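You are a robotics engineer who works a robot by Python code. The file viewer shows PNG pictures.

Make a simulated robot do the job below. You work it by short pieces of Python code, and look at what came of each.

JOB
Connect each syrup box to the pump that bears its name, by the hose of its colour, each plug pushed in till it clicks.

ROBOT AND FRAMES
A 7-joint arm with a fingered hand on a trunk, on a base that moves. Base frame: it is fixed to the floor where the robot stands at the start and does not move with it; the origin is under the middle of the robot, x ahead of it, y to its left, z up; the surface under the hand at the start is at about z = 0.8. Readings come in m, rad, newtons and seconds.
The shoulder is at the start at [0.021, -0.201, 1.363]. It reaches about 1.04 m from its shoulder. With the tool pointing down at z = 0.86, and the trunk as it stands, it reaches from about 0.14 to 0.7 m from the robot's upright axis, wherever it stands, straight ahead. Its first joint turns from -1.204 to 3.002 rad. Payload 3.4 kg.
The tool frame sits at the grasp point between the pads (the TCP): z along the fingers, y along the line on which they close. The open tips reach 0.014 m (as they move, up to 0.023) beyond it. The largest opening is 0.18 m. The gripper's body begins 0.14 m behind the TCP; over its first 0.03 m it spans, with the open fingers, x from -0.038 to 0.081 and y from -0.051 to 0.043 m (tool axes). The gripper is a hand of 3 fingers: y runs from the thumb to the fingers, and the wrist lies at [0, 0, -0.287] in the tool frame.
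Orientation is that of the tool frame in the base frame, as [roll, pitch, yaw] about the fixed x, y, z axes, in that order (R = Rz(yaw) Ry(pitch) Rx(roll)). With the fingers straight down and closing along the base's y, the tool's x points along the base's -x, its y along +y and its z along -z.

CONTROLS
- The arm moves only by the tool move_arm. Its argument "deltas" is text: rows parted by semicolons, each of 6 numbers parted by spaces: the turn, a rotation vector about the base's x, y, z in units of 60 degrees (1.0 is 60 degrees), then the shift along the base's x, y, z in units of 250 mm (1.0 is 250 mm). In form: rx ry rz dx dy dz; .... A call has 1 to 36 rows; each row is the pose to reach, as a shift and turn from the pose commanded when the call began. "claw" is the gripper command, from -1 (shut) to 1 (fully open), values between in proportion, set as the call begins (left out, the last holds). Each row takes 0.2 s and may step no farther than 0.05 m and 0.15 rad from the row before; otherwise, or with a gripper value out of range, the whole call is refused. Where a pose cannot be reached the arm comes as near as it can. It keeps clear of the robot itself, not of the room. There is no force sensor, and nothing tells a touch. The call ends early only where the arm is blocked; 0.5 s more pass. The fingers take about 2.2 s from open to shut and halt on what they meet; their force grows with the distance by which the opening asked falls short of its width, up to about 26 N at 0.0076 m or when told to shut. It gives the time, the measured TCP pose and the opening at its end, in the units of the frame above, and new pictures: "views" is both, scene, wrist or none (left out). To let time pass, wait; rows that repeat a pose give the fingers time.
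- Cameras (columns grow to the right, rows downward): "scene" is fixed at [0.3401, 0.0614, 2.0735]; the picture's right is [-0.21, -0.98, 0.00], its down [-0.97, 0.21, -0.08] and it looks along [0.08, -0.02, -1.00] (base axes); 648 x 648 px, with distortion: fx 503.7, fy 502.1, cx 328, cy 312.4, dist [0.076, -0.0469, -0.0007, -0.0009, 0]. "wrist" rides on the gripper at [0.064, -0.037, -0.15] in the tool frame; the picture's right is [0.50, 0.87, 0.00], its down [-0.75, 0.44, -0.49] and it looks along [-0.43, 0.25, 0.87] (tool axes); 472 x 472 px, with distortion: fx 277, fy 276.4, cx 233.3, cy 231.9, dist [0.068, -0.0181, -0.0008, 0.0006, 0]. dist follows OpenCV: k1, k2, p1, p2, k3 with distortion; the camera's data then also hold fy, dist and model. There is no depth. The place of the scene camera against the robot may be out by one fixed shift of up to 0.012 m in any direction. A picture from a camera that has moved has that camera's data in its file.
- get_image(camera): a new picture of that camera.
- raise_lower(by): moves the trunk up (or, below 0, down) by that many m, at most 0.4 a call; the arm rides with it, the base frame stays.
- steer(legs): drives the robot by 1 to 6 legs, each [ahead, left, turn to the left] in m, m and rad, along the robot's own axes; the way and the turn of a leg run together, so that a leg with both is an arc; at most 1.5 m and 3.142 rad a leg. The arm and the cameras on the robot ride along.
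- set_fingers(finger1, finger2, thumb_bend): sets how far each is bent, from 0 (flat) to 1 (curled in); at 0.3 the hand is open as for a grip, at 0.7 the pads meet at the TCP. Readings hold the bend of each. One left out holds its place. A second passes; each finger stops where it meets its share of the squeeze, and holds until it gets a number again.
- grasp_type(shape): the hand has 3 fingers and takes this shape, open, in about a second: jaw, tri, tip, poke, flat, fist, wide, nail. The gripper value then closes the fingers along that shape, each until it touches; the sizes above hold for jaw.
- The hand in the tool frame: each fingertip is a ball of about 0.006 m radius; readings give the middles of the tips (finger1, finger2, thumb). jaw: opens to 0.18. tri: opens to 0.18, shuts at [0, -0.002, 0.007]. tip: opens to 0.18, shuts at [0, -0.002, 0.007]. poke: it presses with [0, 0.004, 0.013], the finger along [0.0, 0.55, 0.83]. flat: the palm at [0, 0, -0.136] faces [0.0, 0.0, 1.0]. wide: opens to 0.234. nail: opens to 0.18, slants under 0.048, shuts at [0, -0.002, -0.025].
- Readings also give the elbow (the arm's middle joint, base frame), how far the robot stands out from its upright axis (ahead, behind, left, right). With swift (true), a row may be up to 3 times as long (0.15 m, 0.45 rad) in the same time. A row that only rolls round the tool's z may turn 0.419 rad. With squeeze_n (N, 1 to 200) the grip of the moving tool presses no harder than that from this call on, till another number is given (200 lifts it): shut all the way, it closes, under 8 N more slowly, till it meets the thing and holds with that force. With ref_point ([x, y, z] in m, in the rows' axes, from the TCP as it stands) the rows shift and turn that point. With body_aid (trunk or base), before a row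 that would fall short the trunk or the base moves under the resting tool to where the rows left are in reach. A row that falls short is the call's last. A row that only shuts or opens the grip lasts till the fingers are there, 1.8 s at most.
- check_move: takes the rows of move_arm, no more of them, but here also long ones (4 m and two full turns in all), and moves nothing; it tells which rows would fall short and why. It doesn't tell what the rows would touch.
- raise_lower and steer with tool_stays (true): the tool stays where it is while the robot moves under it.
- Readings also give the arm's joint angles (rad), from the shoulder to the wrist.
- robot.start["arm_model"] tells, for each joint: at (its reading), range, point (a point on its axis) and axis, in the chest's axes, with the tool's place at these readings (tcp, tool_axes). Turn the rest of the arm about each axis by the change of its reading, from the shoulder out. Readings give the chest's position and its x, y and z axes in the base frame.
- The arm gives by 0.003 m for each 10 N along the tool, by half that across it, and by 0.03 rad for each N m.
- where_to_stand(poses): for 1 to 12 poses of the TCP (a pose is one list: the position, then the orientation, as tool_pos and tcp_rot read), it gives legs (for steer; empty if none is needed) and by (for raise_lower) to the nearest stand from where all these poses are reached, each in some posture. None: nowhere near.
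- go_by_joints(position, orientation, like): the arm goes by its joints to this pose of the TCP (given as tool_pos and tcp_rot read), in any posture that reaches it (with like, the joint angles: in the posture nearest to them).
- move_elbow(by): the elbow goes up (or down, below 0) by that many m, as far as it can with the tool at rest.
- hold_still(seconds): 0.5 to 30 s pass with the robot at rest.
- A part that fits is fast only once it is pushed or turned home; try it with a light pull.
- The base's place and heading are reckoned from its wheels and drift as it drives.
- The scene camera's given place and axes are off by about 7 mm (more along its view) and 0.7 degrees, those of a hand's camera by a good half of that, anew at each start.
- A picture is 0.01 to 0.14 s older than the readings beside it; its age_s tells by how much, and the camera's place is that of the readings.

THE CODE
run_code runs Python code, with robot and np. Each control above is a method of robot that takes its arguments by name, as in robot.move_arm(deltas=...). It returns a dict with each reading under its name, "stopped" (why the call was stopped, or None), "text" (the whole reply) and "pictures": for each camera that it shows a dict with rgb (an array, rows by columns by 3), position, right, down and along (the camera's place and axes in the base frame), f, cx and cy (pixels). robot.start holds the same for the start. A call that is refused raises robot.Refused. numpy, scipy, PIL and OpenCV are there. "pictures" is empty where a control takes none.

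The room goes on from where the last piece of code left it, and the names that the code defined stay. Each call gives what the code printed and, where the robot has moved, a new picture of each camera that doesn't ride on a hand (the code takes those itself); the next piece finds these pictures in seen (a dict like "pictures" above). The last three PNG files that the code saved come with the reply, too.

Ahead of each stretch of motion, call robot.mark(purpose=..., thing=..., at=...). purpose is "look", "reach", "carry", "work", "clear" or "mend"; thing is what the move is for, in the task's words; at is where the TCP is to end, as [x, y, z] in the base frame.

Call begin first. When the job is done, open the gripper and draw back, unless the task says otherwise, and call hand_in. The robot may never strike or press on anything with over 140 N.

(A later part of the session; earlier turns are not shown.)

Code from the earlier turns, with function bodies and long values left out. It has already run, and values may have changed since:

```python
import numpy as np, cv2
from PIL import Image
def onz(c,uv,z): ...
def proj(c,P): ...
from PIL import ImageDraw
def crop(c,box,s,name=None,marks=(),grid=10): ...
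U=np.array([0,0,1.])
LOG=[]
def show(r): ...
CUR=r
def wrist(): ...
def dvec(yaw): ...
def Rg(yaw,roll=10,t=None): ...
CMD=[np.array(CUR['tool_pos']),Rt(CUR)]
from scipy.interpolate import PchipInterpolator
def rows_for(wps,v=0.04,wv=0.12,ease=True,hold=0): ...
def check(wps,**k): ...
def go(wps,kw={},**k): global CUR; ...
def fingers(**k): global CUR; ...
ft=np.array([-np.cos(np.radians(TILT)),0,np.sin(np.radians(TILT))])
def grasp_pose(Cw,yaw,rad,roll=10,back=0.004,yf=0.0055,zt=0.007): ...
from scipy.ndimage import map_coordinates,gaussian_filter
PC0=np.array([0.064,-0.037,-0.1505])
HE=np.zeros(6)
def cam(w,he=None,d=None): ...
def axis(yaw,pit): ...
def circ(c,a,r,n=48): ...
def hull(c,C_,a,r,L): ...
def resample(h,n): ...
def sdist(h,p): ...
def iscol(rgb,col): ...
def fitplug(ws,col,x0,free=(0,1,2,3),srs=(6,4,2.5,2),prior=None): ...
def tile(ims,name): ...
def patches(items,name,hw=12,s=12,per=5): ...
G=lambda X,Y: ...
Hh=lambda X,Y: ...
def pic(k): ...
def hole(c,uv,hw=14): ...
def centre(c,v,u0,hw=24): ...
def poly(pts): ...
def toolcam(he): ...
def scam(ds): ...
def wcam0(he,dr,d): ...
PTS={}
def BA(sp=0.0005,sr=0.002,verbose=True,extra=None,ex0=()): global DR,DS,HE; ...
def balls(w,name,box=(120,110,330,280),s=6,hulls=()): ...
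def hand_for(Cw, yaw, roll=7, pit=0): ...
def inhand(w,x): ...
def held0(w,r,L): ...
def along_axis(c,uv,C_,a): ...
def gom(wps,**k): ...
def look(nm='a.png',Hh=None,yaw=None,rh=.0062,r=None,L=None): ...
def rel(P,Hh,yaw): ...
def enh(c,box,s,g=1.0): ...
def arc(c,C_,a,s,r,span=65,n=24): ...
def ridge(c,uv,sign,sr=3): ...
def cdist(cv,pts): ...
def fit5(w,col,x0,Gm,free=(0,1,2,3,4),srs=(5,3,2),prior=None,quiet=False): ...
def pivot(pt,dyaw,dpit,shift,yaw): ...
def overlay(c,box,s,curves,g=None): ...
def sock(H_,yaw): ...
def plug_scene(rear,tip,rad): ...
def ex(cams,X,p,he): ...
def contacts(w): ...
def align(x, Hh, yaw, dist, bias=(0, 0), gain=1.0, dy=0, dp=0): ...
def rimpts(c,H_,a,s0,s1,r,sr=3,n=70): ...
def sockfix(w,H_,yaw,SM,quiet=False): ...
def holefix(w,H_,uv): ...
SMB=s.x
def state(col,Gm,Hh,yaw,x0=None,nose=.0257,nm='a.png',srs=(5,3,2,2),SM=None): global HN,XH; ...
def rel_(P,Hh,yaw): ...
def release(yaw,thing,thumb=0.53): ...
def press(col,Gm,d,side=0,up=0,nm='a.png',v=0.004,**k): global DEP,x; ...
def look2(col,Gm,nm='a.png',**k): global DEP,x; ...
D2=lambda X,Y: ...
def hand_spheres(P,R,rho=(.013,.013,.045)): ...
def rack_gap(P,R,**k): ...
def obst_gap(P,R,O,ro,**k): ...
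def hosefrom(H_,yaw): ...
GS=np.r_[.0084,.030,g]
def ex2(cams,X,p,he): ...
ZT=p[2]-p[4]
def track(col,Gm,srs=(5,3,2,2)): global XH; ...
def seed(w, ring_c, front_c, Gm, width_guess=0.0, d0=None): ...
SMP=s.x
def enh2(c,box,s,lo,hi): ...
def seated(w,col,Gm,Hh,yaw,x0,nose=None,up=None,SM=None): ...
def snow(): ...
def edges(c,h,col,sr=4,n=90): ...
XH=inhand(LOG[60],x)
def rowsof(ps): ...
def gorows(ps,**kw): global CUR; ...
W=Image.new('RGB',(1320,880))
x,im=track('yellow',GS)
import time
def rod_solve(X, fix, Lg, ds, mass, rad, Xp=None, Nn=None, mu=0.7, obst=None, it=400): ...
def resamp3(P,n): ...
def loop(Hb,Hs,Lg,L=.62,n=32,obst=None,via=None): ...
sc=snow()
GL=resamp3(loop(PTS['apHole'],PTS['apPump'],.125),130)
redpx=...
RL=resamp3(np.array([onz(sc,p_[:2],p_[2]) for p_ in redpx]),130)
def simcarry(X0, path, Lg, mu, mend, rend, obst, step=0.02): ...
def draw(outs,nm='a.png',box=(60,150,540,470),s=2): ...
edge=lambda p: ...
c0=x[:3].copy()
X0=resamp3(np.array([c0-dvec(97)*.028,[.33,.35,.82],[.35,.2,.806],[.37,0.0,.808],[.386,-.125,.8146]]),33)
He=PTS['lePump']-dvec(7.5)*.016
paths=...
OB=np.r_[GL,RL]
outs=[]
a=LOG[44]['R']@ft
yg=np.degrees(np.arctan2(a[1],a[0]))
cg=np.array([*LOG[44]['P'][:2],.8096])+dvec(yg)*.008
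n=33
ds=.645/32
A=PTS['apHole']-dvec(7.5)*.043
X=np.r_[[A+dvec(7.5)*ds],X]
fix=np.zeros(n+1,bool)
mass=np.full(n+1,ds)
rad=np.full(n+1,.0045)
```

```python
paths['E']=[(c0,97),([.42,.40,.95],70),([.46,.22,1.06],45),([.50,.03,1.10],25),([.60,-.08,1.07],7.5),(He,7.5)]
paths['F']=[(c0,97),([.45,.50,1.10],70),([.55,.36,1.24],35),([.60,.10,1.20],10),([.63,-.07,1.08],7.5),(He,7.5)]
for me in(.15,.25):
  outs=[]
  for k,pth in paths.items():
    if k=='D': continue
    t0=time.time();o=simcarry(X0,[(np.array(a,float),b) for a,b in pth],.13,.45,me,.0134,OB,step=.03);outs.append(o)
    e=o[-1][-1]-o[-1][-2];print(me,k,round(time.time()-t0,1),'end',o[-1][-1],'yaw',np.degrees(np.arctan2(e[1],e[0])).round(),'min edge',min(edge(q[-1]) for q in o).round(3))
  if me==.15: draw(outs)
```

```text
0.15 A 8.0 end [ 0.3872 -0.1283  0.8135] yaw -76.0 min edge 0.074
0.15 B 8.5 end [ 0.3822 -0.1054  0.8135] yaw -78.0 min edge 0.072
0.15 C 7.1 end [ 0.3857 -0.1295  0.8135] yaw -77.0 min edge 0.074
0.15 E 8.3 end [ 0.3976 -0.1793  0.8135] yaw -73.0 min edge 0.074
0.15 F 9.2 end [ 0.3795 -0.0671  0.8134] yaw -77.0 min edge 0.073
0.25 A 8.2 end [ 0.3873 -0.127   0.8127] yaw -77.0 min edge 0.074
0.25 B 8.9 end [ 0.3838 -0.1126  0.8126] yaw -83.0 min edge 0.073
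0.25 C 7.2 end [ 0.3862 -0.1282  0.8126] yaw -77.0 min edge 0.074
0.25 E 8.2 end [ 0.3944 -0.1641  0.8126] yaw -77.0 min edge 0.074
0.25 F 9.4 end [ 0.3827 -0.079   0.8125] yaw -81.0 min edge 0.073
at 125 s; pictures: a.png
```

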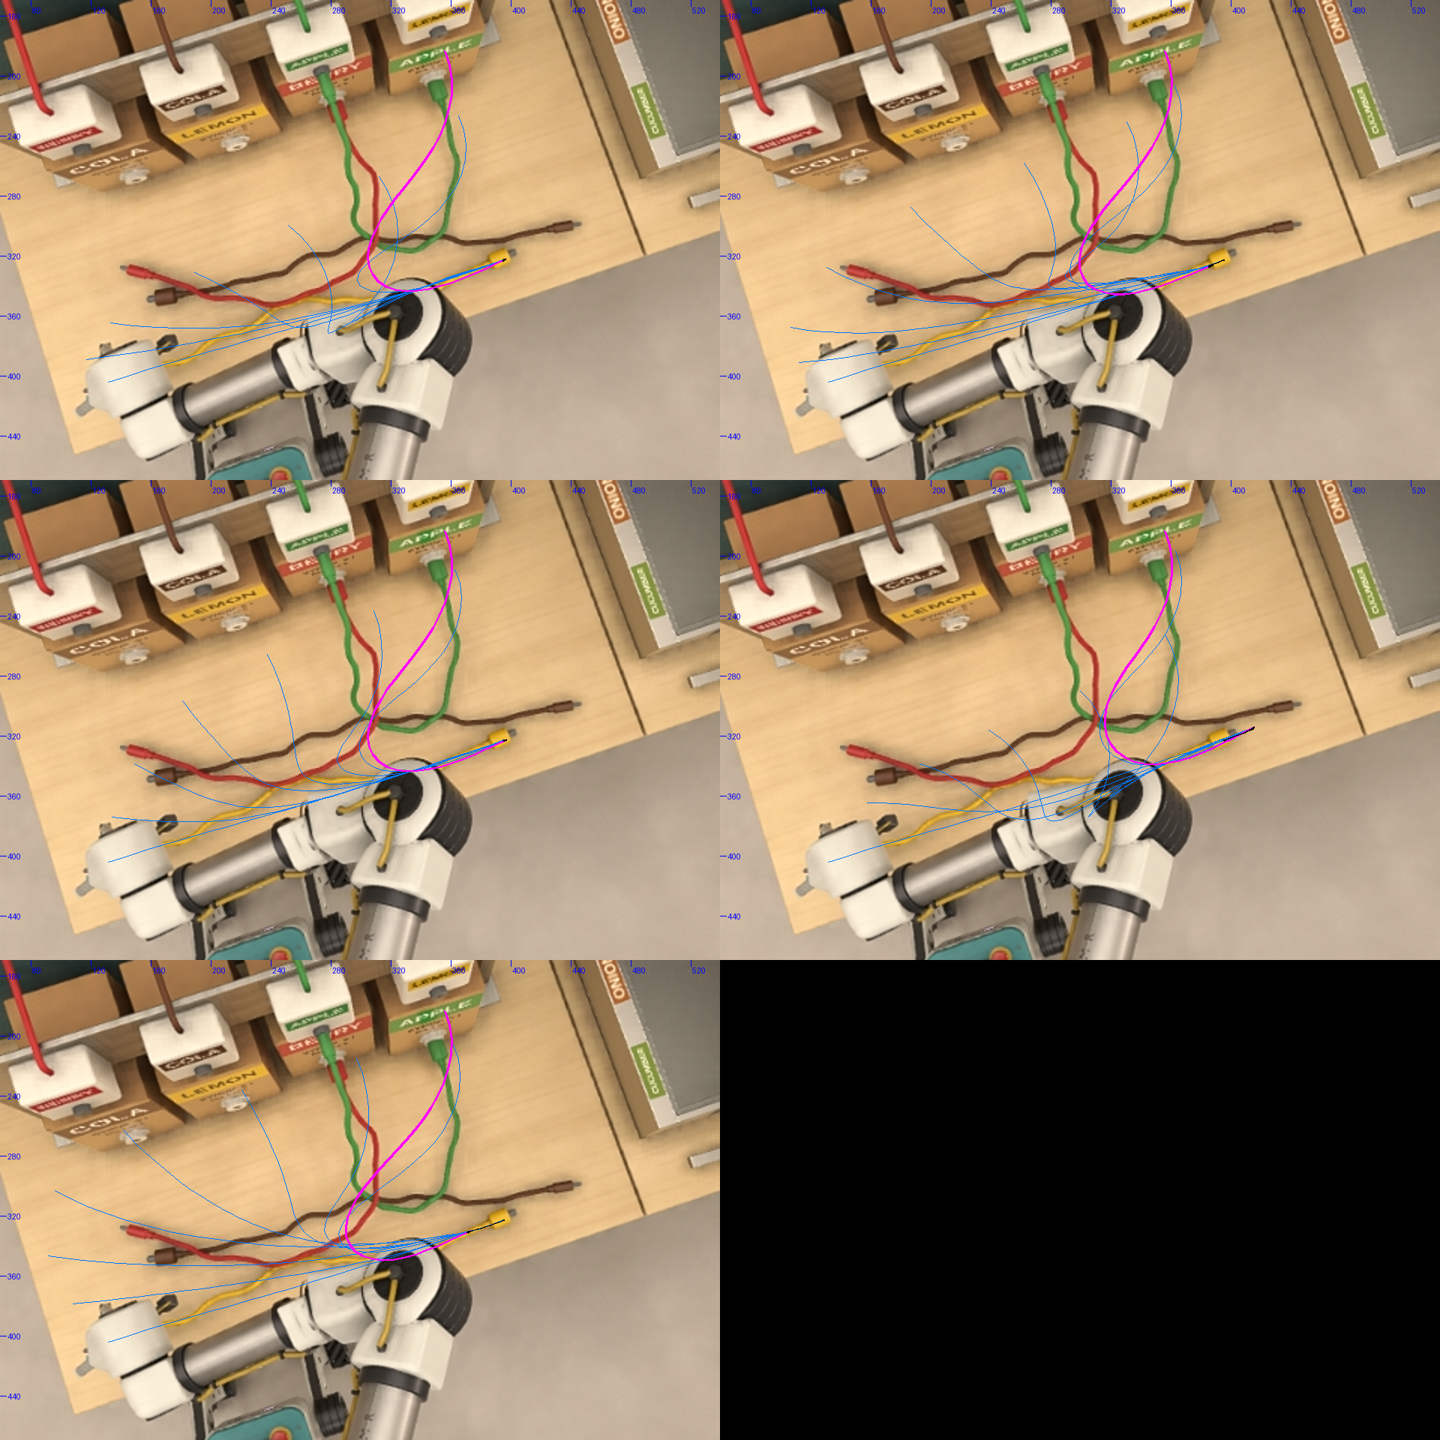

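```python
ch_,ah_=XH
Hh_=PTS['lePump'];yb=7.5
pre=Hh_-dvec(yb)*.052+dvec(yb+90)*(-.0012)+U*.0024
wps=[hand_for([.42,.45,1.0],62,roll=5),hand_for([.52,.28,1.11],25,roll=6),hand_for([.56,.08,1.125],9,roll=6),hand_for([.615,-.07,1.065],7.5,roll=6),hand_for(pre,7.5,roll=6)]
check(wps,v=0.04,wv=0.12)
go(wps[:2],v=0.04,wv=0.12)
x,im=track('yellow',GS);print(CUR['bend'])
tile([im,crop(cam(LOG[-1]),(150,125,300,275),4)],'a.png')
```

```text
24 rows: every row is in reach
fingertips at the last pose, as now bent (base frame): [[0.639, -0.062, 1.054], [0.653, -0.062, 1.062], [0.649, -0.087, 1.051]]
t 128.5 stopped None pos [0.5113, 0.2862, 1.1208] err mm [ 0.3  0.4 -0.5] rot err [-0.003  0.     0.001] q [1.499, 1.183, -1.545, 2.368, 1.124, -1.223, -0.464] tips [[0.0089, 0.0032, 0.0083], [-0.0066, 0.0043, 0.0082], [0.0, -0.0222, 0.0139]]
wrist pic 63
C [0.5172 0.2781 1.1123] yaw,pitch [23.6 -0.6] n 22 19 16 rms 0.36 in hand [ 0.0008 -0.0103  0.0081] [-0.8582  0.1097  0.5014]
axial -5.4 radial 14.8 [ 3.5 14.1  2.9]
axial 8.0 radial 14.2 [-0.5 13.7 -3.9]
axial 2.3 radial 13.1 [  1.2 -12.2   4.7]
[0.69, 0.69, 0.69]
at 129 s; pictures: scene, a.png
```

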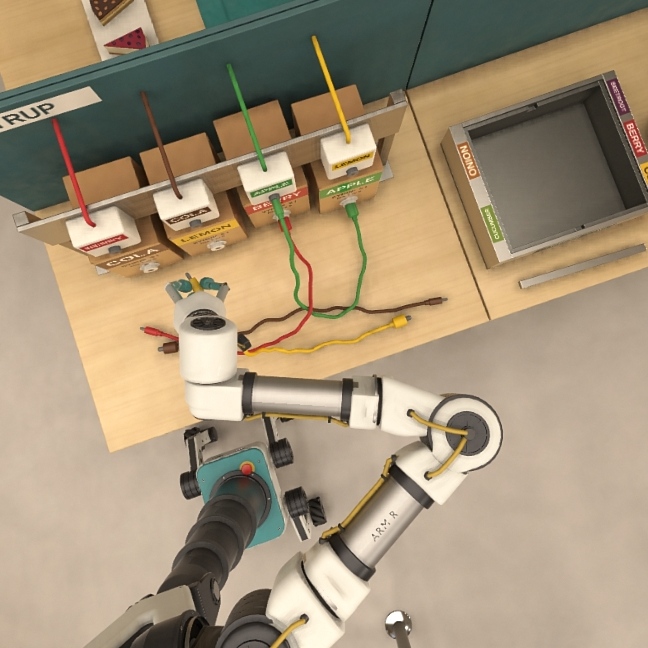

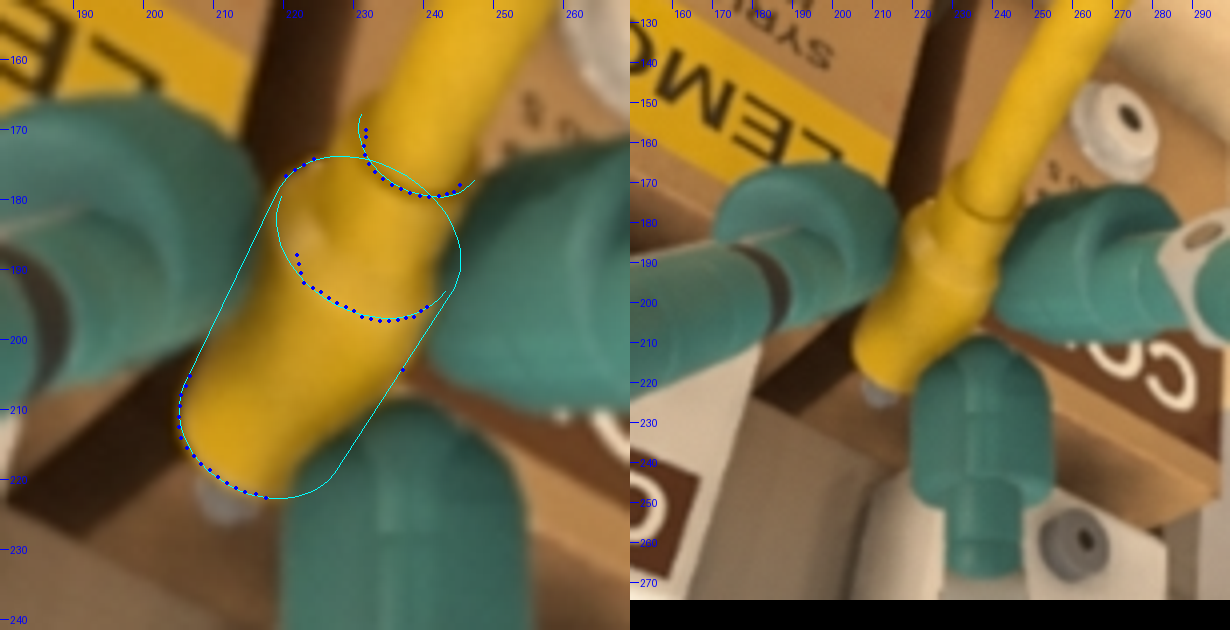

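```python
PCAM=PC0+HE[:3]
for i in(58,60):
    w=LOG[i];c0=w['P']+w['R']@np.array([-0.0026,-0.0085,0.0105]);c0[2]=ZT+.0084
    xx,_=fit5(w,'yellow',[*c0,np.radians(99),0],GS,free=(0,1,3),srs=(3,2,2));print('depth',np.linalg.norm(inhand(w,xx)[0]-PCAM))
    xx,_=fit5(w,'yellow',xx,GS,srs=(2,2));print('free depth',np.linalg.norm(inhand(w,xx)[0]-PCAM))
for i in(61,62,63):
    w=LOG[i];c0=w['P']+w['R']@XH[0];a=w['R']@XH[1]
    xx,_=fit5(w,'yellow',[*c0,np.arctan2(a[1],a[0]),np.arcsin(a[2])],GS,srs=(3,2,2));print('free depth',np.linalg.norm(inhand(w,xx)[0]-PCAM))
```

```text
C [0.2837 0.5584 0.8096] yaw,pitch [99.1  0. ] n 52 18 16 rms 0.47 in hand [-0.0026 -0.0085  0.0101] [-0.8889  0.0123  0.4579]
depth 0.179285543603082
C [0.2848 0.5557 0.8115] yaw,pitch [99.6 -2.2] n 54 18 16 rms 0.38 in hand [-0.0009 -0.009   0.007 ] [-0.8701  0.0166  0.4926]
free depth 0.17579166445804298
C [0.2843 0.5586 0.8096] yaw,pitch [101.2   0. ] n 28 16 16 rms 0.57 in hand [-0.0025 -0.0083  0.0115] [-0.8859  0.048   0.4615]
depth 0.18065237968191614
C [0.2851 0.5567 0.811 ] yaw,pitch [101.3  -1.5] n 28 17 16 rms 0.57 in hand [-0.0014 -0.0087  0.0094] [-0.8737  0.0477  0.4841]
free depth 0.1781955032867183
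C [0.2849 0.556  0.8186] yaw,pitch [105.4  -2.8] n 25 21 15 rms 0.42 in hand [-0.0008 -0.0088  0.0118] [-0.8589  0.1194  0.4981]
free depth 0.18015772079455486
C [0.3197 0.5354 0.8665] yaw,pitch [98.6 -2.6] n 23 22 14 rms 0.49 in hand [-0.001  -0.0093  0.0124] [-0.8587  0.1344  0.4945]
free depth 0.18076296315541954
C [0.5164 0.2777 1.1129] yaw,pitch [23.6 -1. ] n 24 19 15 rms 0.34 in hand [ 0.0012 -0.0104  0.0071] [-0.8552  0.1093  0.5067]
free depth 0.17492615842538206
at 129 s; pictures: none, as the robot has not moved
```

```python
_fit5=fit5;D0=0.1802
def fit5(w,col,x0,Gm,free=(0,1,2,3,4),srs=(5,3,2),prior=None,quiet=False):
    if prior is None and D0 is not None and len(free)==5:
        o=cam(w)['position'];prior=lambda z:np.full(8,(np.linalg.norm(z[:3]-o)-D0)/.001*.5)
    return _fit5(w,col,x0,Gm,free,srs,prior,quiet)
w=LOG[63];x,im=fit5(w,'yellow',xx,GS,srs=(3,2,2));XH=inhand(w,x);contacts(w)
ch_,ah_=XH
pre=Hh_-dvec(yb)*.046
wps=[hand_for([.56,.08,1.125],10,roll=6),hand_for([.612,-.065,1.068],7.5,roll=6),hand_for(pre,7.5,roll=6)]
print([rack_gap(*q,rho=(.009,.008,.022)) for q in wps])
go(wps,v=0.036,wv=0.12)
x=state('yellow',GS,Hh_,yb,nose=.026)
```

```text
C [0.52   0.2799 1.1099] yaw,pitch [23.2  0.5] n 24 19 16 rms 0.36 in hand [-0.0008 -0.0097  0.0118] [-0.869   0.1054  0.4834]
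axial -8.8 radial 14.0 [ 2.1 13.8  0.7]
axial 4.8 radial 14.8 [-1.7 13.5 -5.9]
axial -1.0 radial 12.7 [ -0.1 -12.4   2.6]
[(np.float64(0.0986), np.float64(0.3182)), (np.float64(0.0637), np.float64(0.2612)), (np.float64(0.0218), np.float64(0.2439))]
t 131.8 stopped None pos [0.6503, -0.0652, 1.0628] err mm [ 1.6 -0.3  1. ] rot err [ 0.001 -0.001 -0.003] q [1.447, 1.349, -1.553, 1.6, 1.44, -0.965, -1.157] tips [[0.0089, 0.0032, 0.0083], [-0.0066, 0.0043, 0.0082], [0.0, -0.0222, 0.0139]]
wrist pic 64
C [ 0.657  -0.0739  1.0517] yaw,pitch [5.8 0.2] n 19 19 16 rms 0.3 in hand [-0.0009 -0.0099  0.0119] [-0.8738  0.0799  0.4798]
socket shift [ 0.4 -0.6  0.3] n 48 rms 0.34
  centre [-44.7  -0.2   0.6] nose [-18.7  -1.    0.7] dyaw,pitch -1.7 0.2 lag [-1.6  0.5 -1. ]
at 132 s; pictures: scene, a.png
```

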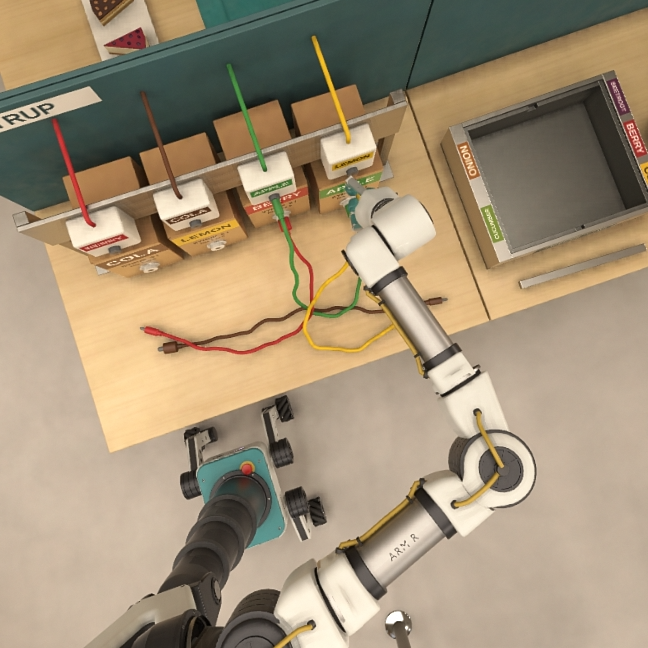

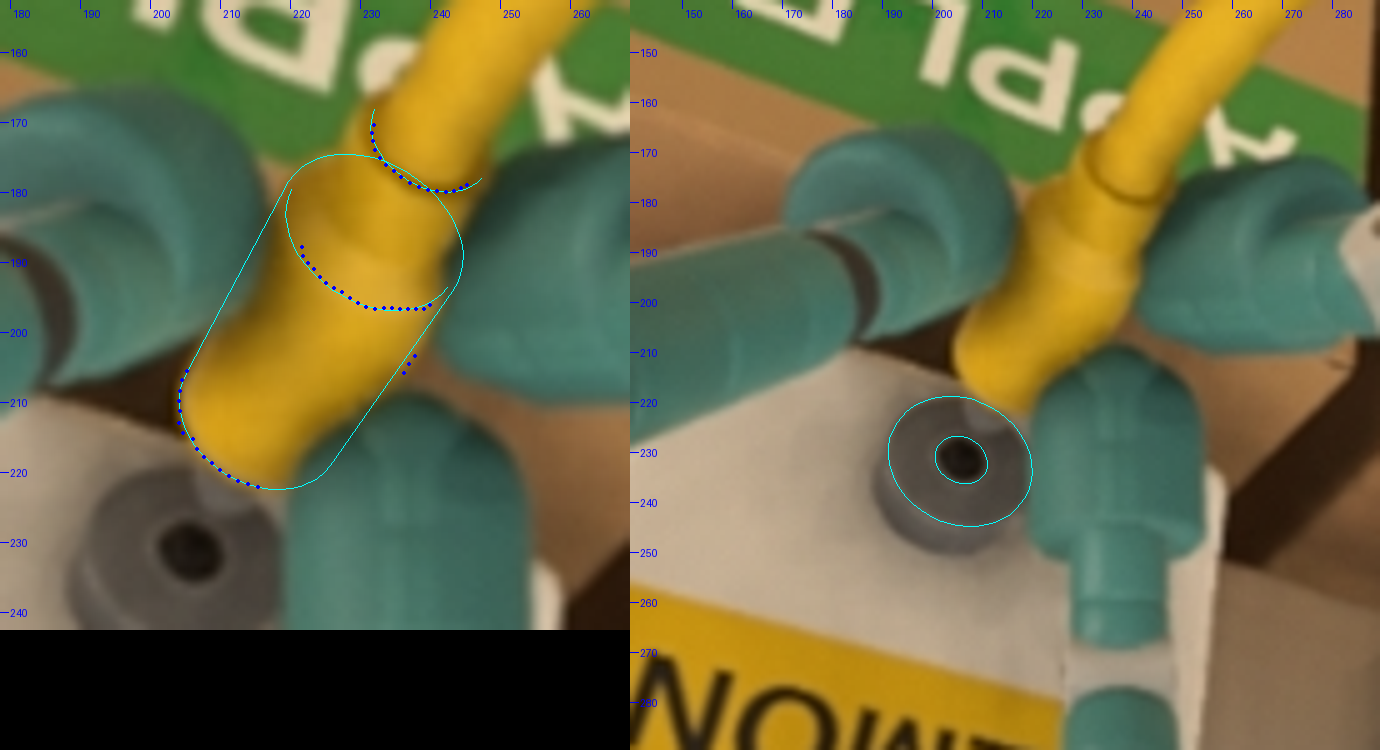

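```python
robot.mark(purpose='work',thing='yellow hose plug into LEMON pump',at=[float(v) for v in np.array(CUR['tool_pos'])+dvec(yb)*.03])
go([align(x,HN,yb,0.0315,bias=(0,0.0005))],v=0.006)
x=state('yellow',GS,Hh_,yb,nose=.026)
w=LOG[-1];c=cam(w)
im=crop(c,(185,195,235,250),16,'b.png',marks=list(proj(c,np.array([x[:3]+axis(x[3],x[4])*.026,HN,HN-dvec(yb)*.005,HN-dvec(yb)*.01]))),grid=5)
```

```text
t 133.4 stopped None pos [0.6627, -0.0628, 1.0623] err mm [1.3 0.4 0.6] rot err [-0.003 -0.001 -0.   ] q [1.449, 1.309, -1.543, 1.539, 1.47, -0.976, -1.223] tips [[0.0089, 0.0032, 0.0083], [-0.007, 0.0029, 0.0079], [0.0, -0.0222, 0.0139]]
wrist pic 65
C [ 0.6698 -0.0714  1.0513] yaw,pitch [6.4 2.1] n 25 23 16 rms 0.29 in hand [-0.0011 -0.01    0.0119] [-0.8929  0.0608  0.4462]
socket shift [ 0.  -0.3 -0.1] n 37 rms 0.54
  centre [-31.3   0.3   0.6] nose [-5.3 -0.2  1.6] dyaw,pitch -1.1 2.1 lag [-1.3 -0.2 -0.6]
at 133 s; pictures: scene, a.png, b.png
```

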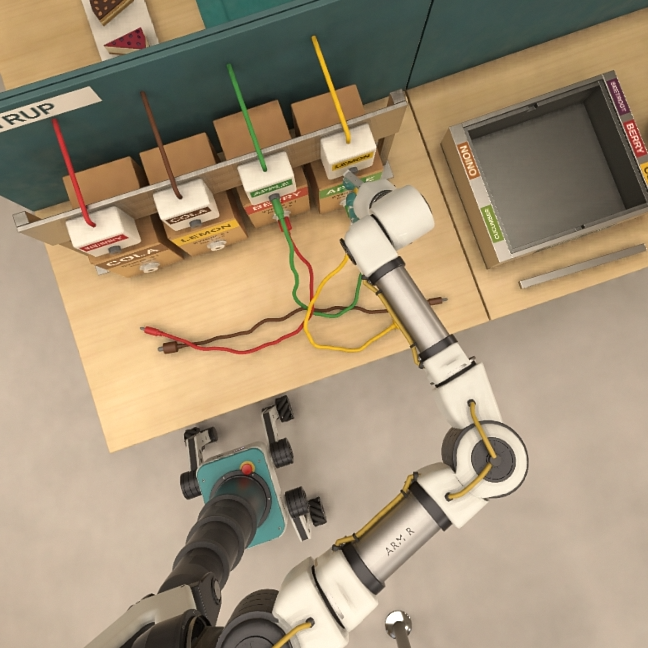

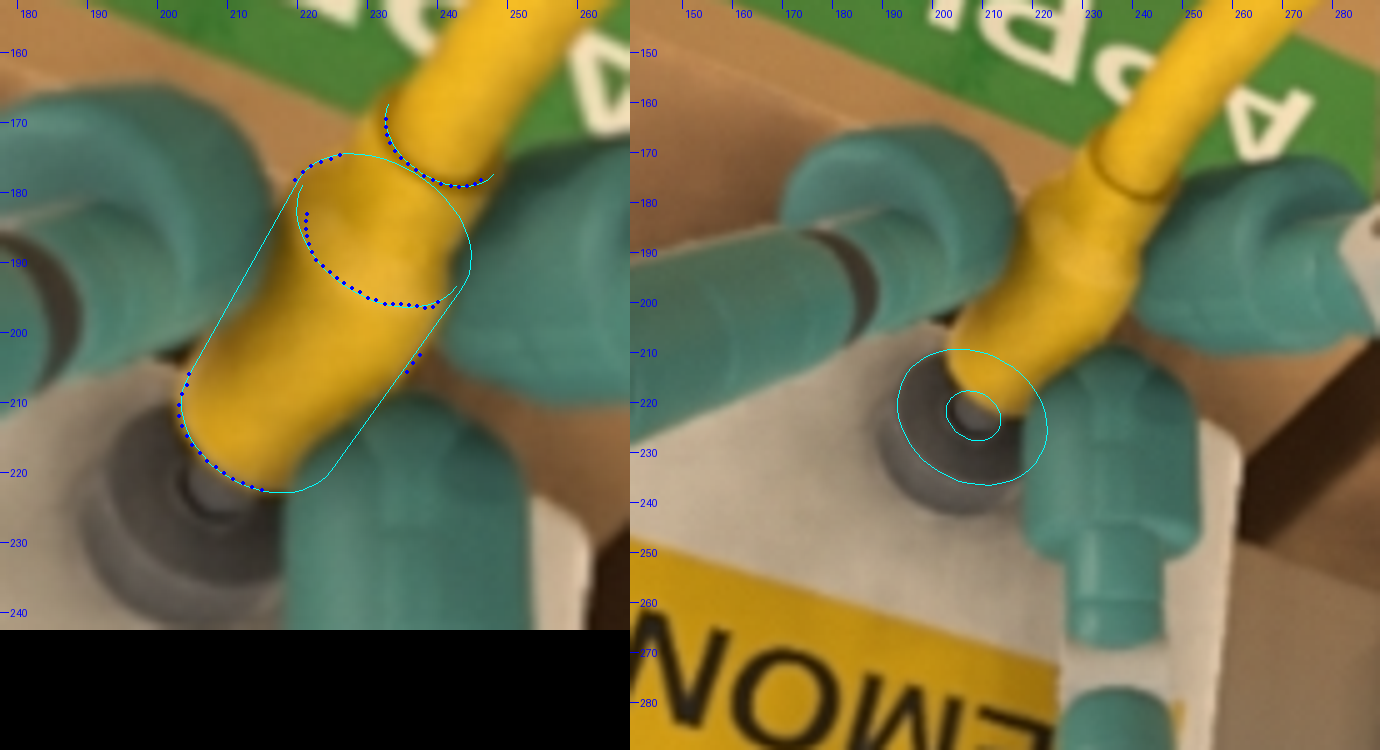

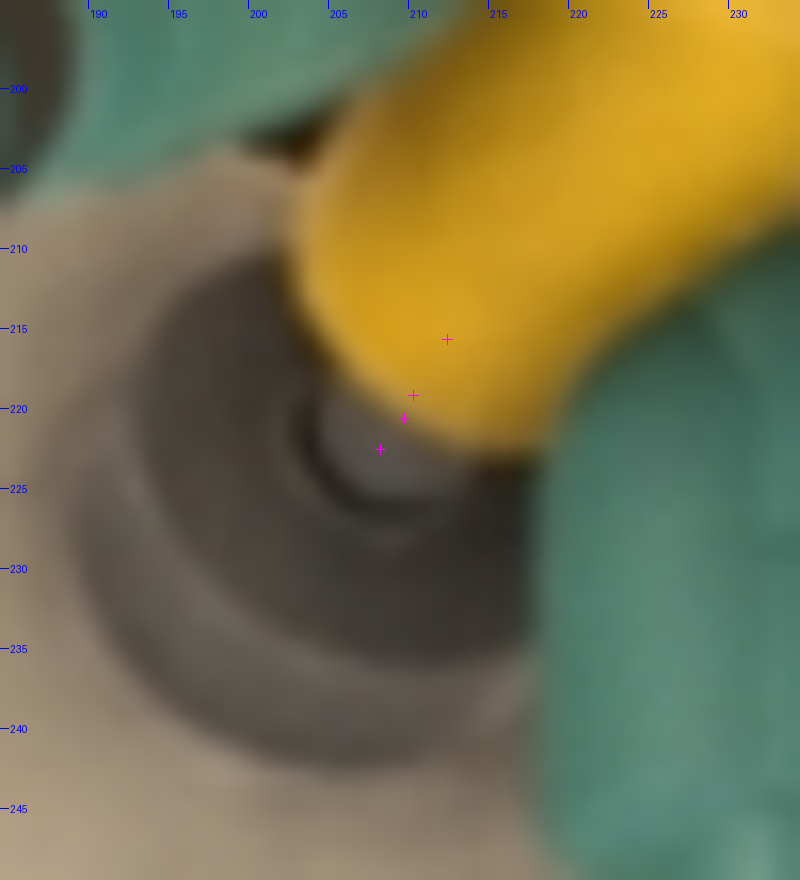

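```python
def seated(w,col,Gm,Hh,yaw,x0,nose=None,up=None,SM=None):
    big=Gm[0]>.011;nose=.0257 if big else .026;tg=[0,.001] if big else [-.0003,.0008]
    H_=sockfix(w,Hh,yaw,SMB if big else SMP,True)
    pr=lambda z:(rel_(z[:3]+axis(z[3],z[4])*nose,H_,yaw)[1:]-tg)/.00003
    x,im=fit5(w,col,x0,Gm,srs=(3,2,1.5),prior=pr,quiet=True);return x,H_,im
ns=x[:3]+axis(x[3],x[4])*.026
w1=pivot(ns,1.0,-1.5,[3,0,-0.5],yb);w2=(w1[0]+dvec(yb)*.010,w1[1])
go([w1,w2],v=0.004,ease=False,hold=1)
x[:3]+=dvec(yb)*.009
w=wrist();c0=w['P']+w['R']@XH[0];a=w['R']@XH[1];x=np.array([*c0,np.arctan2(a[1],a[0]),np.arcsin(a[2])]);LOG.pop()
d=look2('yellow',GS,nose=.026);contacts(LOG[-1])
```

```text
t 134.5 stopped None pos [0.6706, -0.0633, 1.0618] err mm [-3.9 -1.3 -0.2] rot err [-0.002  0.009 -0.004] q [1.459, 1.257, -1.534, 1.457, 1.508, -1.026, -1.279] tips [[0.0124, 0.0025, 0.0077], [-0.0034, 0.0028, 0.0072], [0.0, -0.0222, 0.0139]]
wrist pic 66
wrist pic 66
C [ 0.676  -0.0722  1.049 ] yaw,pitch [12.1 -6.4] n 18 7 11 rms 0.39 in hand [ 0.0009 -0.0105  0.0127] [-0.8258  0.1341  0.5478]
socket shift [-0.2 -0.1 -0.2] n 32 rms 0.42
  centre [-25.1  -1.5  -1.5] nose [ 0.7  0.6 -4.4] dyaw,pitch 4.6 -6.4 lag [4.  0.7 0.2]
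  SEATED [-32.3  -2.8   4.7] [13.2 -8.7]
axial -10.5 radial 14.7 [ 2.9 14.4  0.8]
axial 2.3 radial 14.8 [-2.4 12.9 -6.7]
axial -0.2 radial 11.8 [ -1.  -11.7   1.3]
at 135 s; pictures: scene, a.png
```

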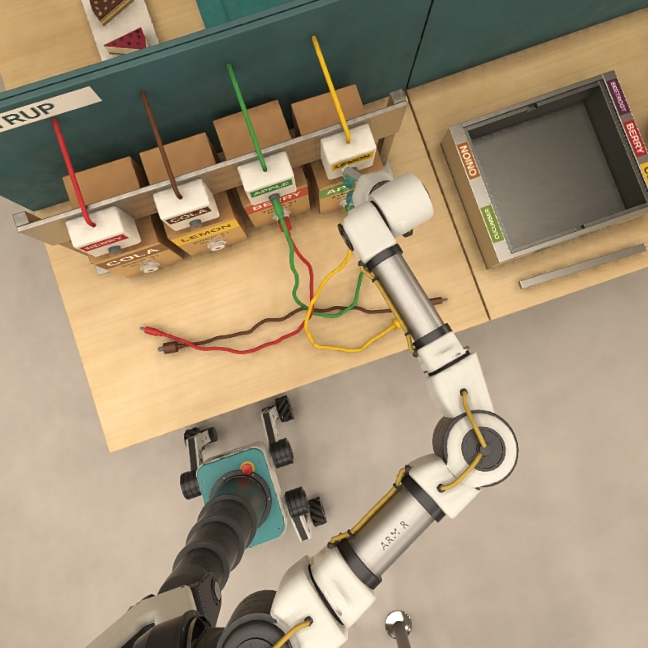

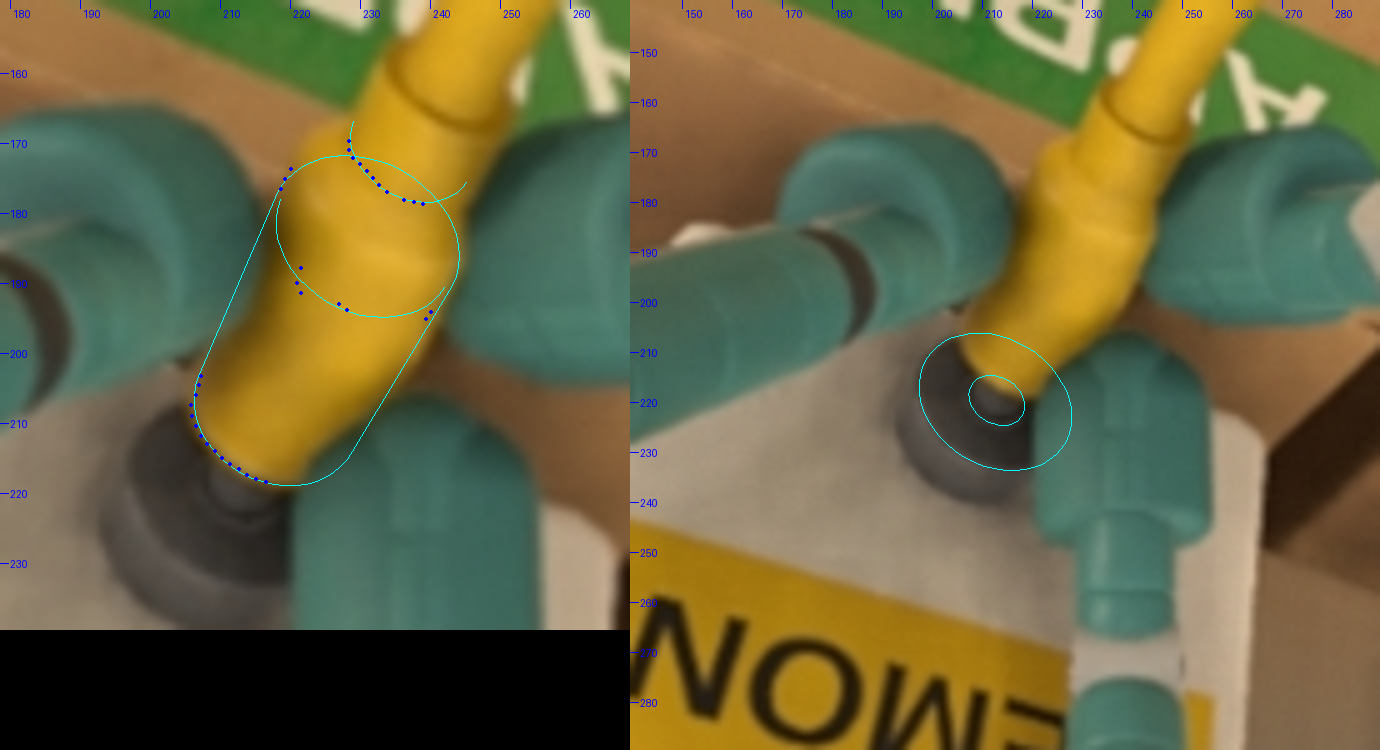

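```python
w=LOG[-1];D0=None
x0=seed(w,(243.5,156),(218,207.5),GS)
x,im=fit5(w,'yellow',x0,GS,srs=(4,3,2,2));print(np.linalg.norm(x[:3]-cam(w)['position']))
xs,H_,im2=seated(w,'yellow',GS,Hh_,yb,x);print('seated',rel(xs[:3],H_,yb),np.degrees(xs[3:]).round(1),np.linalg.norm(xs[:3]-cam(w)['position']))
print('free',rel(x[:3],H_,yb),rel(x[:3]+axis(x[3],x[4])*.026,H_,yb))
XH=inhand(w,xs);contacts(w)
tile([im,im2],'a.png')
crop(cam(w),(185,195,235,250),16,'b.png',grid=5)
sc=snow();crop(sc,(325,150,385,210),14,'c.png')
```

```text
C [ 0.6693 -0.0737  1.0527] yaw,pitch [10.  4.] n 26 23 16 rms 0.33 in hand [ 0.0053 -0.0112  0.0063] [-0.9153  0.1163  0.3855]
0.1726733822720128
seated [-26.7  -1.1  -2.3] [9.3 6.8] 0.17960476285754814
free [-31.9  -2.2   2.2] [-6.  -1.1  4. ]
axial -9.4 radial 13.9 [ 1.  13.8 -1.8]
axial 5.3 radial 14.5 [-1.2 12.5 -7.3]
axial 1.6 radial 12.2 [ -1.2 -12.1   0.7]
at 135 s; pictures: a.png, b.png, c.png
```

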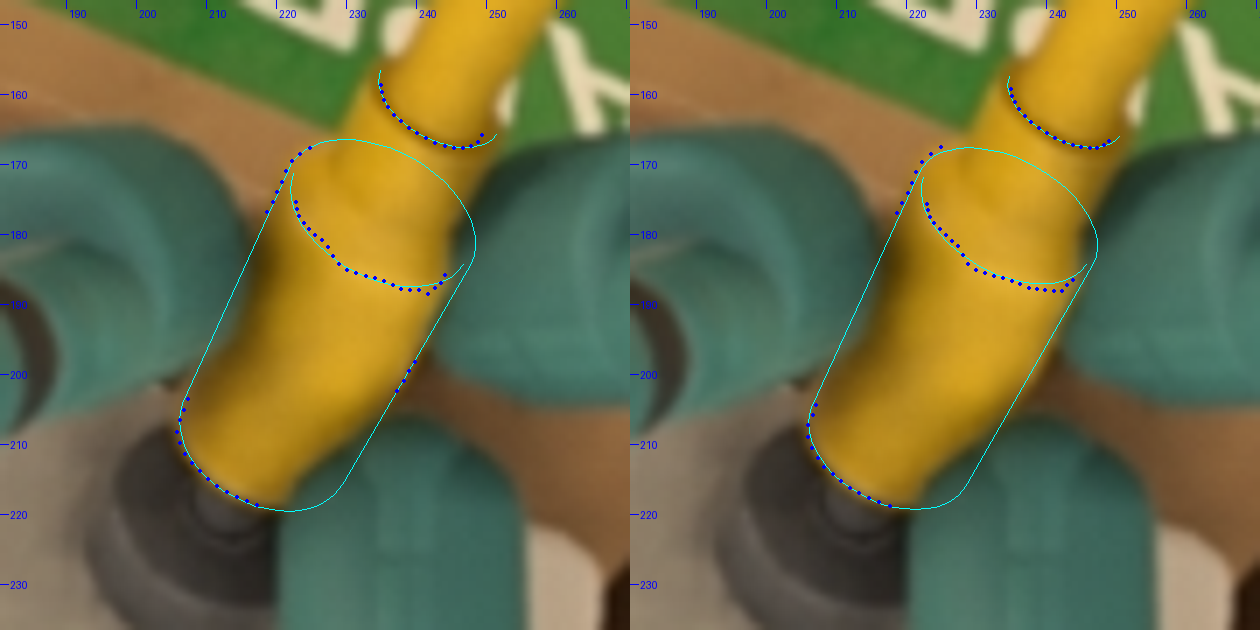

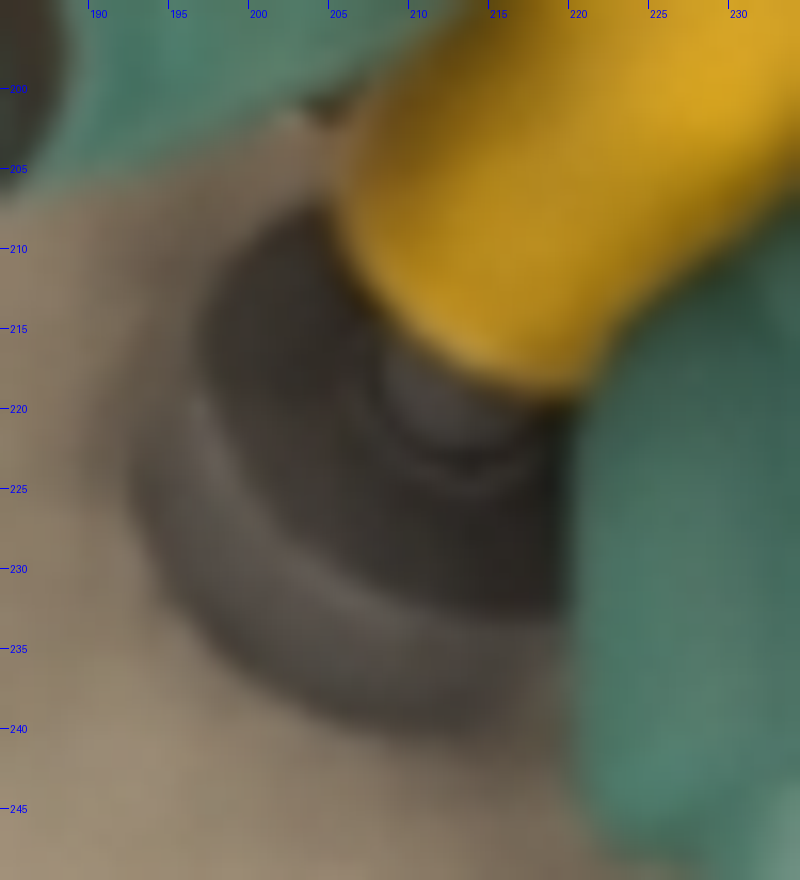

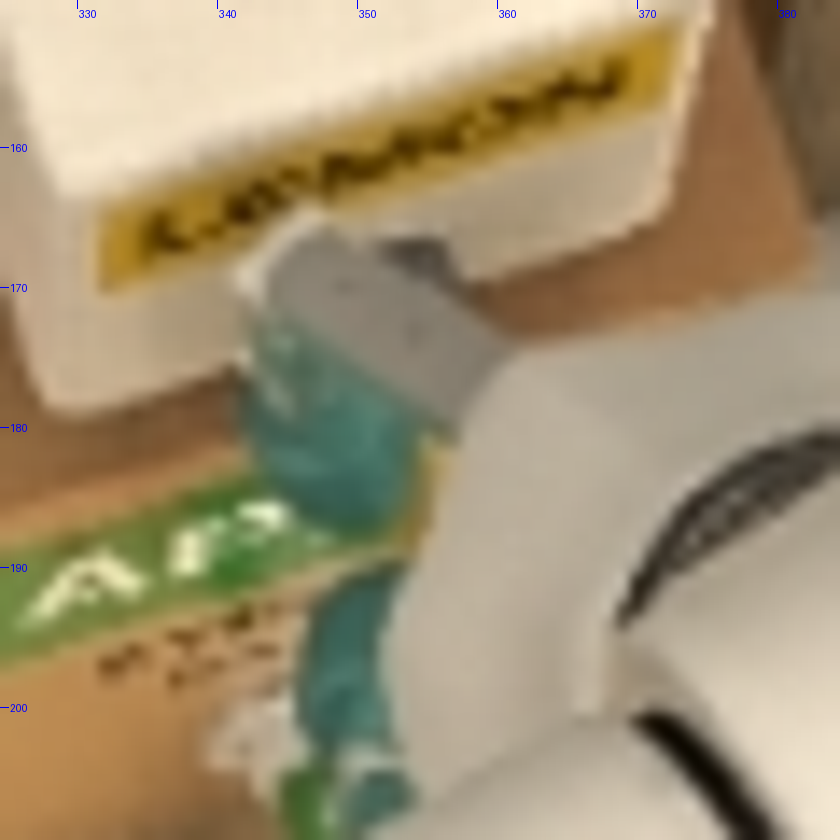

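```python
def look3(col,Gm,nm='a.png',x0=None):
    global x,XH,DEP,HN
    w=wrist();nose=.0257 if Gm[0]>.011 else .026
    cands=[x if x0 is None else x0]
    c0=w['P']+w['R']@XH[0];a=w['R']@XH[1];cands.append(np.array([*c0,np.arctan2(a[1],a[0]),np.arcsin(a[2])]))
    for dd in(-.030,-.026,-.021,-.016):
        for pp in(-4,0,4):
            a=axis(np.radians(yb),np.radians(pp));cands.append(np.array([*(Hh_+dvec(yb)*(dd+nose)-a*nose),np.radians(yb),np.radians(pp)]))
    best=None;c=cam(w)
    g=c['rgb'].astype(float).sum(2);g=gaussian_filter(g,.7)-gaussian_filter(g,2.2)
    for z in cands:
        try: xs,H_,im=seated(w,col,Gm,Hh_,yb,z)
        except Exception as e: continue
        a=axis(xs[3],xs[4]);uv=arc(c,xs[:3],a,*Gm[4:6],n=16);s=-map_coordinates(g,[uv[:,1],uv[:,0]],order=1).mean()
        e=edges(c,hull(c,xs[:3],a,*Gm[:2]),col,1.5);s=s*min(len(e),25)
        if best is None or s>best[0]: best=(s,xs,H_,im)
    s,xs,HN,im=best;xf,im2=_fit5(w,col,xs,Gm,srs=(3,2,1.5),quiet=True)
    x=xs;XH=inhand(w,xs);DEP=rel(xs[:3],HN,yb)
    print('SEATED',DEP,'dyaw,pit',(np.degrees(xs[3])-yb).round(1),np.degrees(xs[4]).round(1),'| free',rel(xf[:3],HN,yb),(np.degrees(xf[3])-yb).round(1),np.degrees(xf[4]).round(1),'| lag',rel(CMD[0],w['P'],yb),'bend',CUR['bend']);contacts(w)
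    tile([im,crop(c,(150,140,290,280),5)],nm);return DEP
def push(col,Gm,d,side=0,up=0,v=0.004):
    go([(CMD[0]+dvec(yb)*d+dvec(yb+90)*side+U*up,CMD[1])],v=v,ease=abs(d)>.012,hold=1 if d>=0 else 0);return look3(col,Gm)
x=xs
push('yellow',GS,0.0,side=0.0012,up=0.003,v=0.002)
```

```text
t 135.4 stopped None pos [0.67, -0.0618, 1.0637] err mm [-4.3 -0.9 -1.3] rot err [-0.002  0.009 -0.004] q [1.461, 1.257, -1.532, 1.459, 1.506, -1.031, -1.276] tips [[0.0124, 0.0025, 0.0077], [-0.0049, 0.0025, 0.0066], [0.0004, -0.0231, 0.0133]]
wrist pic 67
SEATED [-25.8  -0.7  -0.9] dyaw,pit 0.8 3.7 | free [-30.8  -1.7   3.5] 1.4 1.4 | lag [4.4 0.4 1.3] bend [0.67, 0.7, 0.68]
axial -10.2 radial 13.9 [ 0.4 13.7 -2.2]
axial 5.3 radial 15.7 [-2.8 12.4 -9.3]
axial 0.8 radial 13.0 [ -1.6 -12.9  -0.8]
at 136 s; pictures: scene, a.png
```

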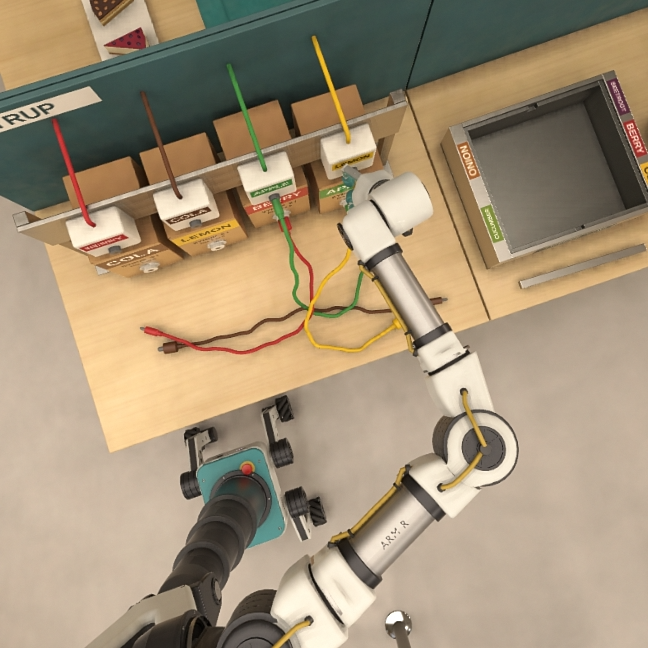

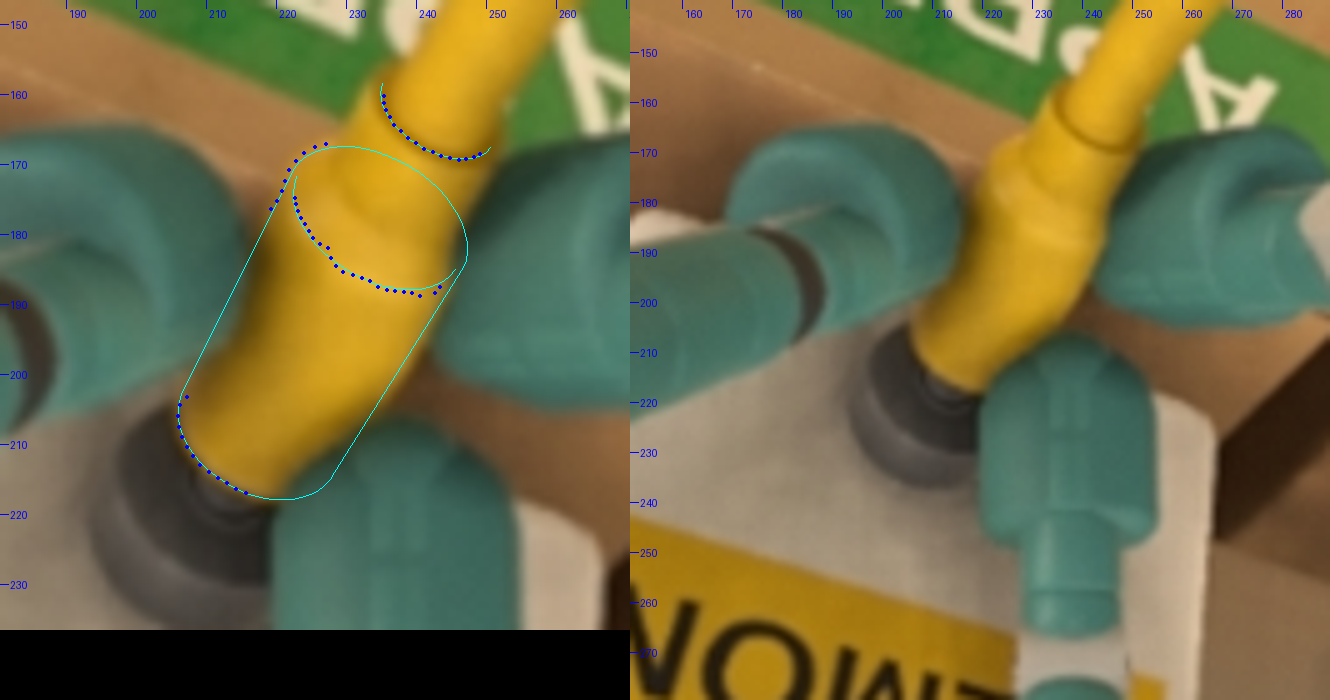

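```python
ims=[]
for i,col,H0 in [(50,'green','apPump'),(51,'green','apPump'),(52,'green','apPump'),(53,'green','apPump'),(55,'green','apPump'),(65,'yellow','lePump'),(66,'yellow','lePump'),(67,'yellow','lePump')]:
    w=LOG[i];c=cam(w);H0=PTS[H0];best=None
    g=c['rgb'].astype(float).sum(2);g=gaussian_filter(g,.7)-gaussian_filter(g,2.2)
    for dd in(-.034,-.030,-.026,-.021,-.016):
        for pp in(-4,0,4):
            a=axis(np.radians(yb),np.radians(pp));z=np.array([*(H0+dvec(yb)*(dd+.026)-a*.026),np.radians(yb),np.radians(pp)])
            try: xs,_=_fit5(w,col,z,GS,srs=(4,3,2,1.5),quiet=True)
            except Exception: continue
            a=axis(xs[3],xs[4]);uv=arc(c,xs[:3],a,*GS[4:6],n=16);s=-map_coordinates(g,[uv[:,1],uv[:,0]],order=1).mean()*min(len(edges(c,hull(c,xs[:3],a,*GS[:2]),col,1.5)),25)
            if best is None or s>best[0]: best=(s,xs)
    xf=best[1];xs,H_,_=seated(w,col,GS,H0,yb,xf)
    print(i,'TCP',rel(w['P'],H_,yb),'free',rel(xf[:3],H_,yb),'nose',rel(xf[:3]+axis(xf[3],xf[4])*.026,H_,yb),np.degrees(xf[3:]).round(1),'seated',rel(xs[:3],H_,yb),np.degrees(xs[3:]).round(1),'ddepth',round((np.linalg.norm(xs[:3]-c['position'])-np.linalg.norm(xf[:3]-c['position']))*1e3,1))
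    m=proj(c,H_[None])[0];m0=np.round(m).astype(int)
    cc=dict(c);cc['rgb']=(255*(c['rgb']/255.)**.6).astype(np.uint8)
    ims.append(crop(cc,(m0[0]-18,m0[1]-18,m0[0]+17,m0[1]+17),10,marks=[m],grid=5))
W=Image.new('RGB',(1400,700))
for k,im in enumerate(ims): W.paste(im,((k%4)*350,(k//4)*350))
W.save('a.png')
```

```text
50 TCP [-34.4   7.7   6.1] free [-32.3  -1.    0.8] nose [-6.3 -1.1  2.1] [7.3 2.7] seated [-29.7  -0.1  -0.8] [7.  3.6] ddepth 3.3
Traceback (most recent call last):
  File "code108", line 16, in <module>
    ims.append(crop(cc,(m0[0]-18,m0[1]-18,m0[0]+17,m0[1]+17),10,marks=[m],grid=5))
                        ~~^^^
IndexError: invalid index to scalar variable.
at 136 s; pictures: none, as the robot has not moved
```

```python
ims=[]
for i,col,H0 in [(50,'green','apPump'),(51,'green','apPump'),(52,'green','apPump'),(53,'green','apPump'),(55,'green','apPump'),(65,'yellow','lePump'),(66,'yellow','lePump'),(67,'yellow','lePump')]:
    w=LOG[i];c=cam(w);H0=PTS[H0];best=None
    g=c['rgb'].astype(float).sum(2);g=gaussian_filter(g,.7)-gaussian_filter(g,2.2)
    for dd in(-.034,-.030,-.026,-.021,-.016):
        for pp in(-4,0,4):
            a=axis(np.radians(yb),np.radians(pp));z=np.array([*(H0+dvec(yb)*(dd+.026)-a*.026),np.radians(yb),np.radians(pp)])
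            try: xs,_=_fit5(w,col,z,GS,srs=(4,3,2,1.5),quiet=True)
            except Exception: continue
            a=axis(xs[3],xs[4]);uv=arc(c,xs[:3],a,*GS[4:6],n=16);s=-map_coordinates(g,[uv[:,1],uv[:,0]],order=1).mean()*min(len(edges(c,hull(c,xs[:3],a,*GS[:2]),col,1.5)),25)
            if best is None or s>best[0]: best=(s,xs)
    xf=best[1];xs,H_,_=seated(w,col,GS,H0,yb,xf)
    print(i,'TCP',rel(w['P'],H_,yb),'free',rel(xf[:3],H_,yb),'nose',rel(xf[:3]+axis(xf[3],xf[4])*.026,H_,yb),np.degrees(xf[3:]).round(1),'seated',rel(xs[:3],H_,yb),np.degrees(xs[3:]).round(1),'ddepth',round((np.linalg.norm(xs[:3]-c['position'])-np.linalg.norm(xf[:3]-c['position']))*1e3,1))
    m=np.ravel(proj(c,H_));m0=np.round(m).astype(int)
    cc=dict(c);cc['rgb']=(255*(c['rgb']/255.)**.6).astype(np.uint8)
    ims.append(crop(cc,(m0[0]-18,m0[1]-18,m0[0]+17,m0[1]+17),10,marks=[m],grid=5))
W=Image.new('RGB',(1400,700))
for k,im in enumerate(ims): W.paste(im,((k%4)*350,(k//4)*350))
W.save('a.png')
```

```text
50 TCP [-34.4   7.7   6.1] free [-32.3  -1.    0.8] nose [-6.3 -1.1  2.1] [7.3 2.7] seated [-29.7  -0.1  -0.8] [7.  3.6] ddepth 3.3
51 TCP [-28.6   8.5   5.4] free [-28.6  -1.1   0. ] nose [-2.7 -1.   2.2] [7.8 4.8] seated [-25.9  -0.2  -2. ] [7.3 6.1] ddepth 3.5
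52 TCP [-25.6   7.9   8.3] free [-24.   -1.3   1.7] nose [ 2.  -1.3  2.3] [7.5 1.5] seated [-21.1  -0.2  -0.5] [7.3 2.8] ddepth 3.8
53 TCP [-19.8   7.6   9.5] free [-22.7  -2.    2.9] nose [ 3.3 -1.4  3. ] [8.9 0.2] seated [-19.   -0.7  -0. ] [8.4 1.8] ddepth 4.9
55 TCP [-14.4   8.2   8.9] free [-17.3  -1.6   2.4] nose [ 8.7 -1.4  2.8] [7.9 0.9] seated [-13.7  -0.3  -0.4] [7.6 2.7] ddepth 4.8
65 TCP [-37.2   9.8  11.6] free [-29.1   0.6  -1.1] nose [-3.1 -0.1  0.2] [5.9 2.9] seated [-30.1   0.4  -0.3] [6.  2.5] ddepth -1.3
66 TCP [-29.3   8.   11.3] free [-31.6  -2.1   1.9] nose [-5.6 -1.   3.8] [9.9 4.2] seated [-26.7  -1.1  -2.3] [9.3 6.8] ddepth 6.5
67 TCP [-28.9   8.4  13.7] free [-30.6  -1.6   3.3] nose [-4.6 -1.   4. ] [8.9 1.6] seated [-25.9  -0.7  -0.9] [8.3 3.7] ddepth 6.4
at 136 s; pictures: a.png
```

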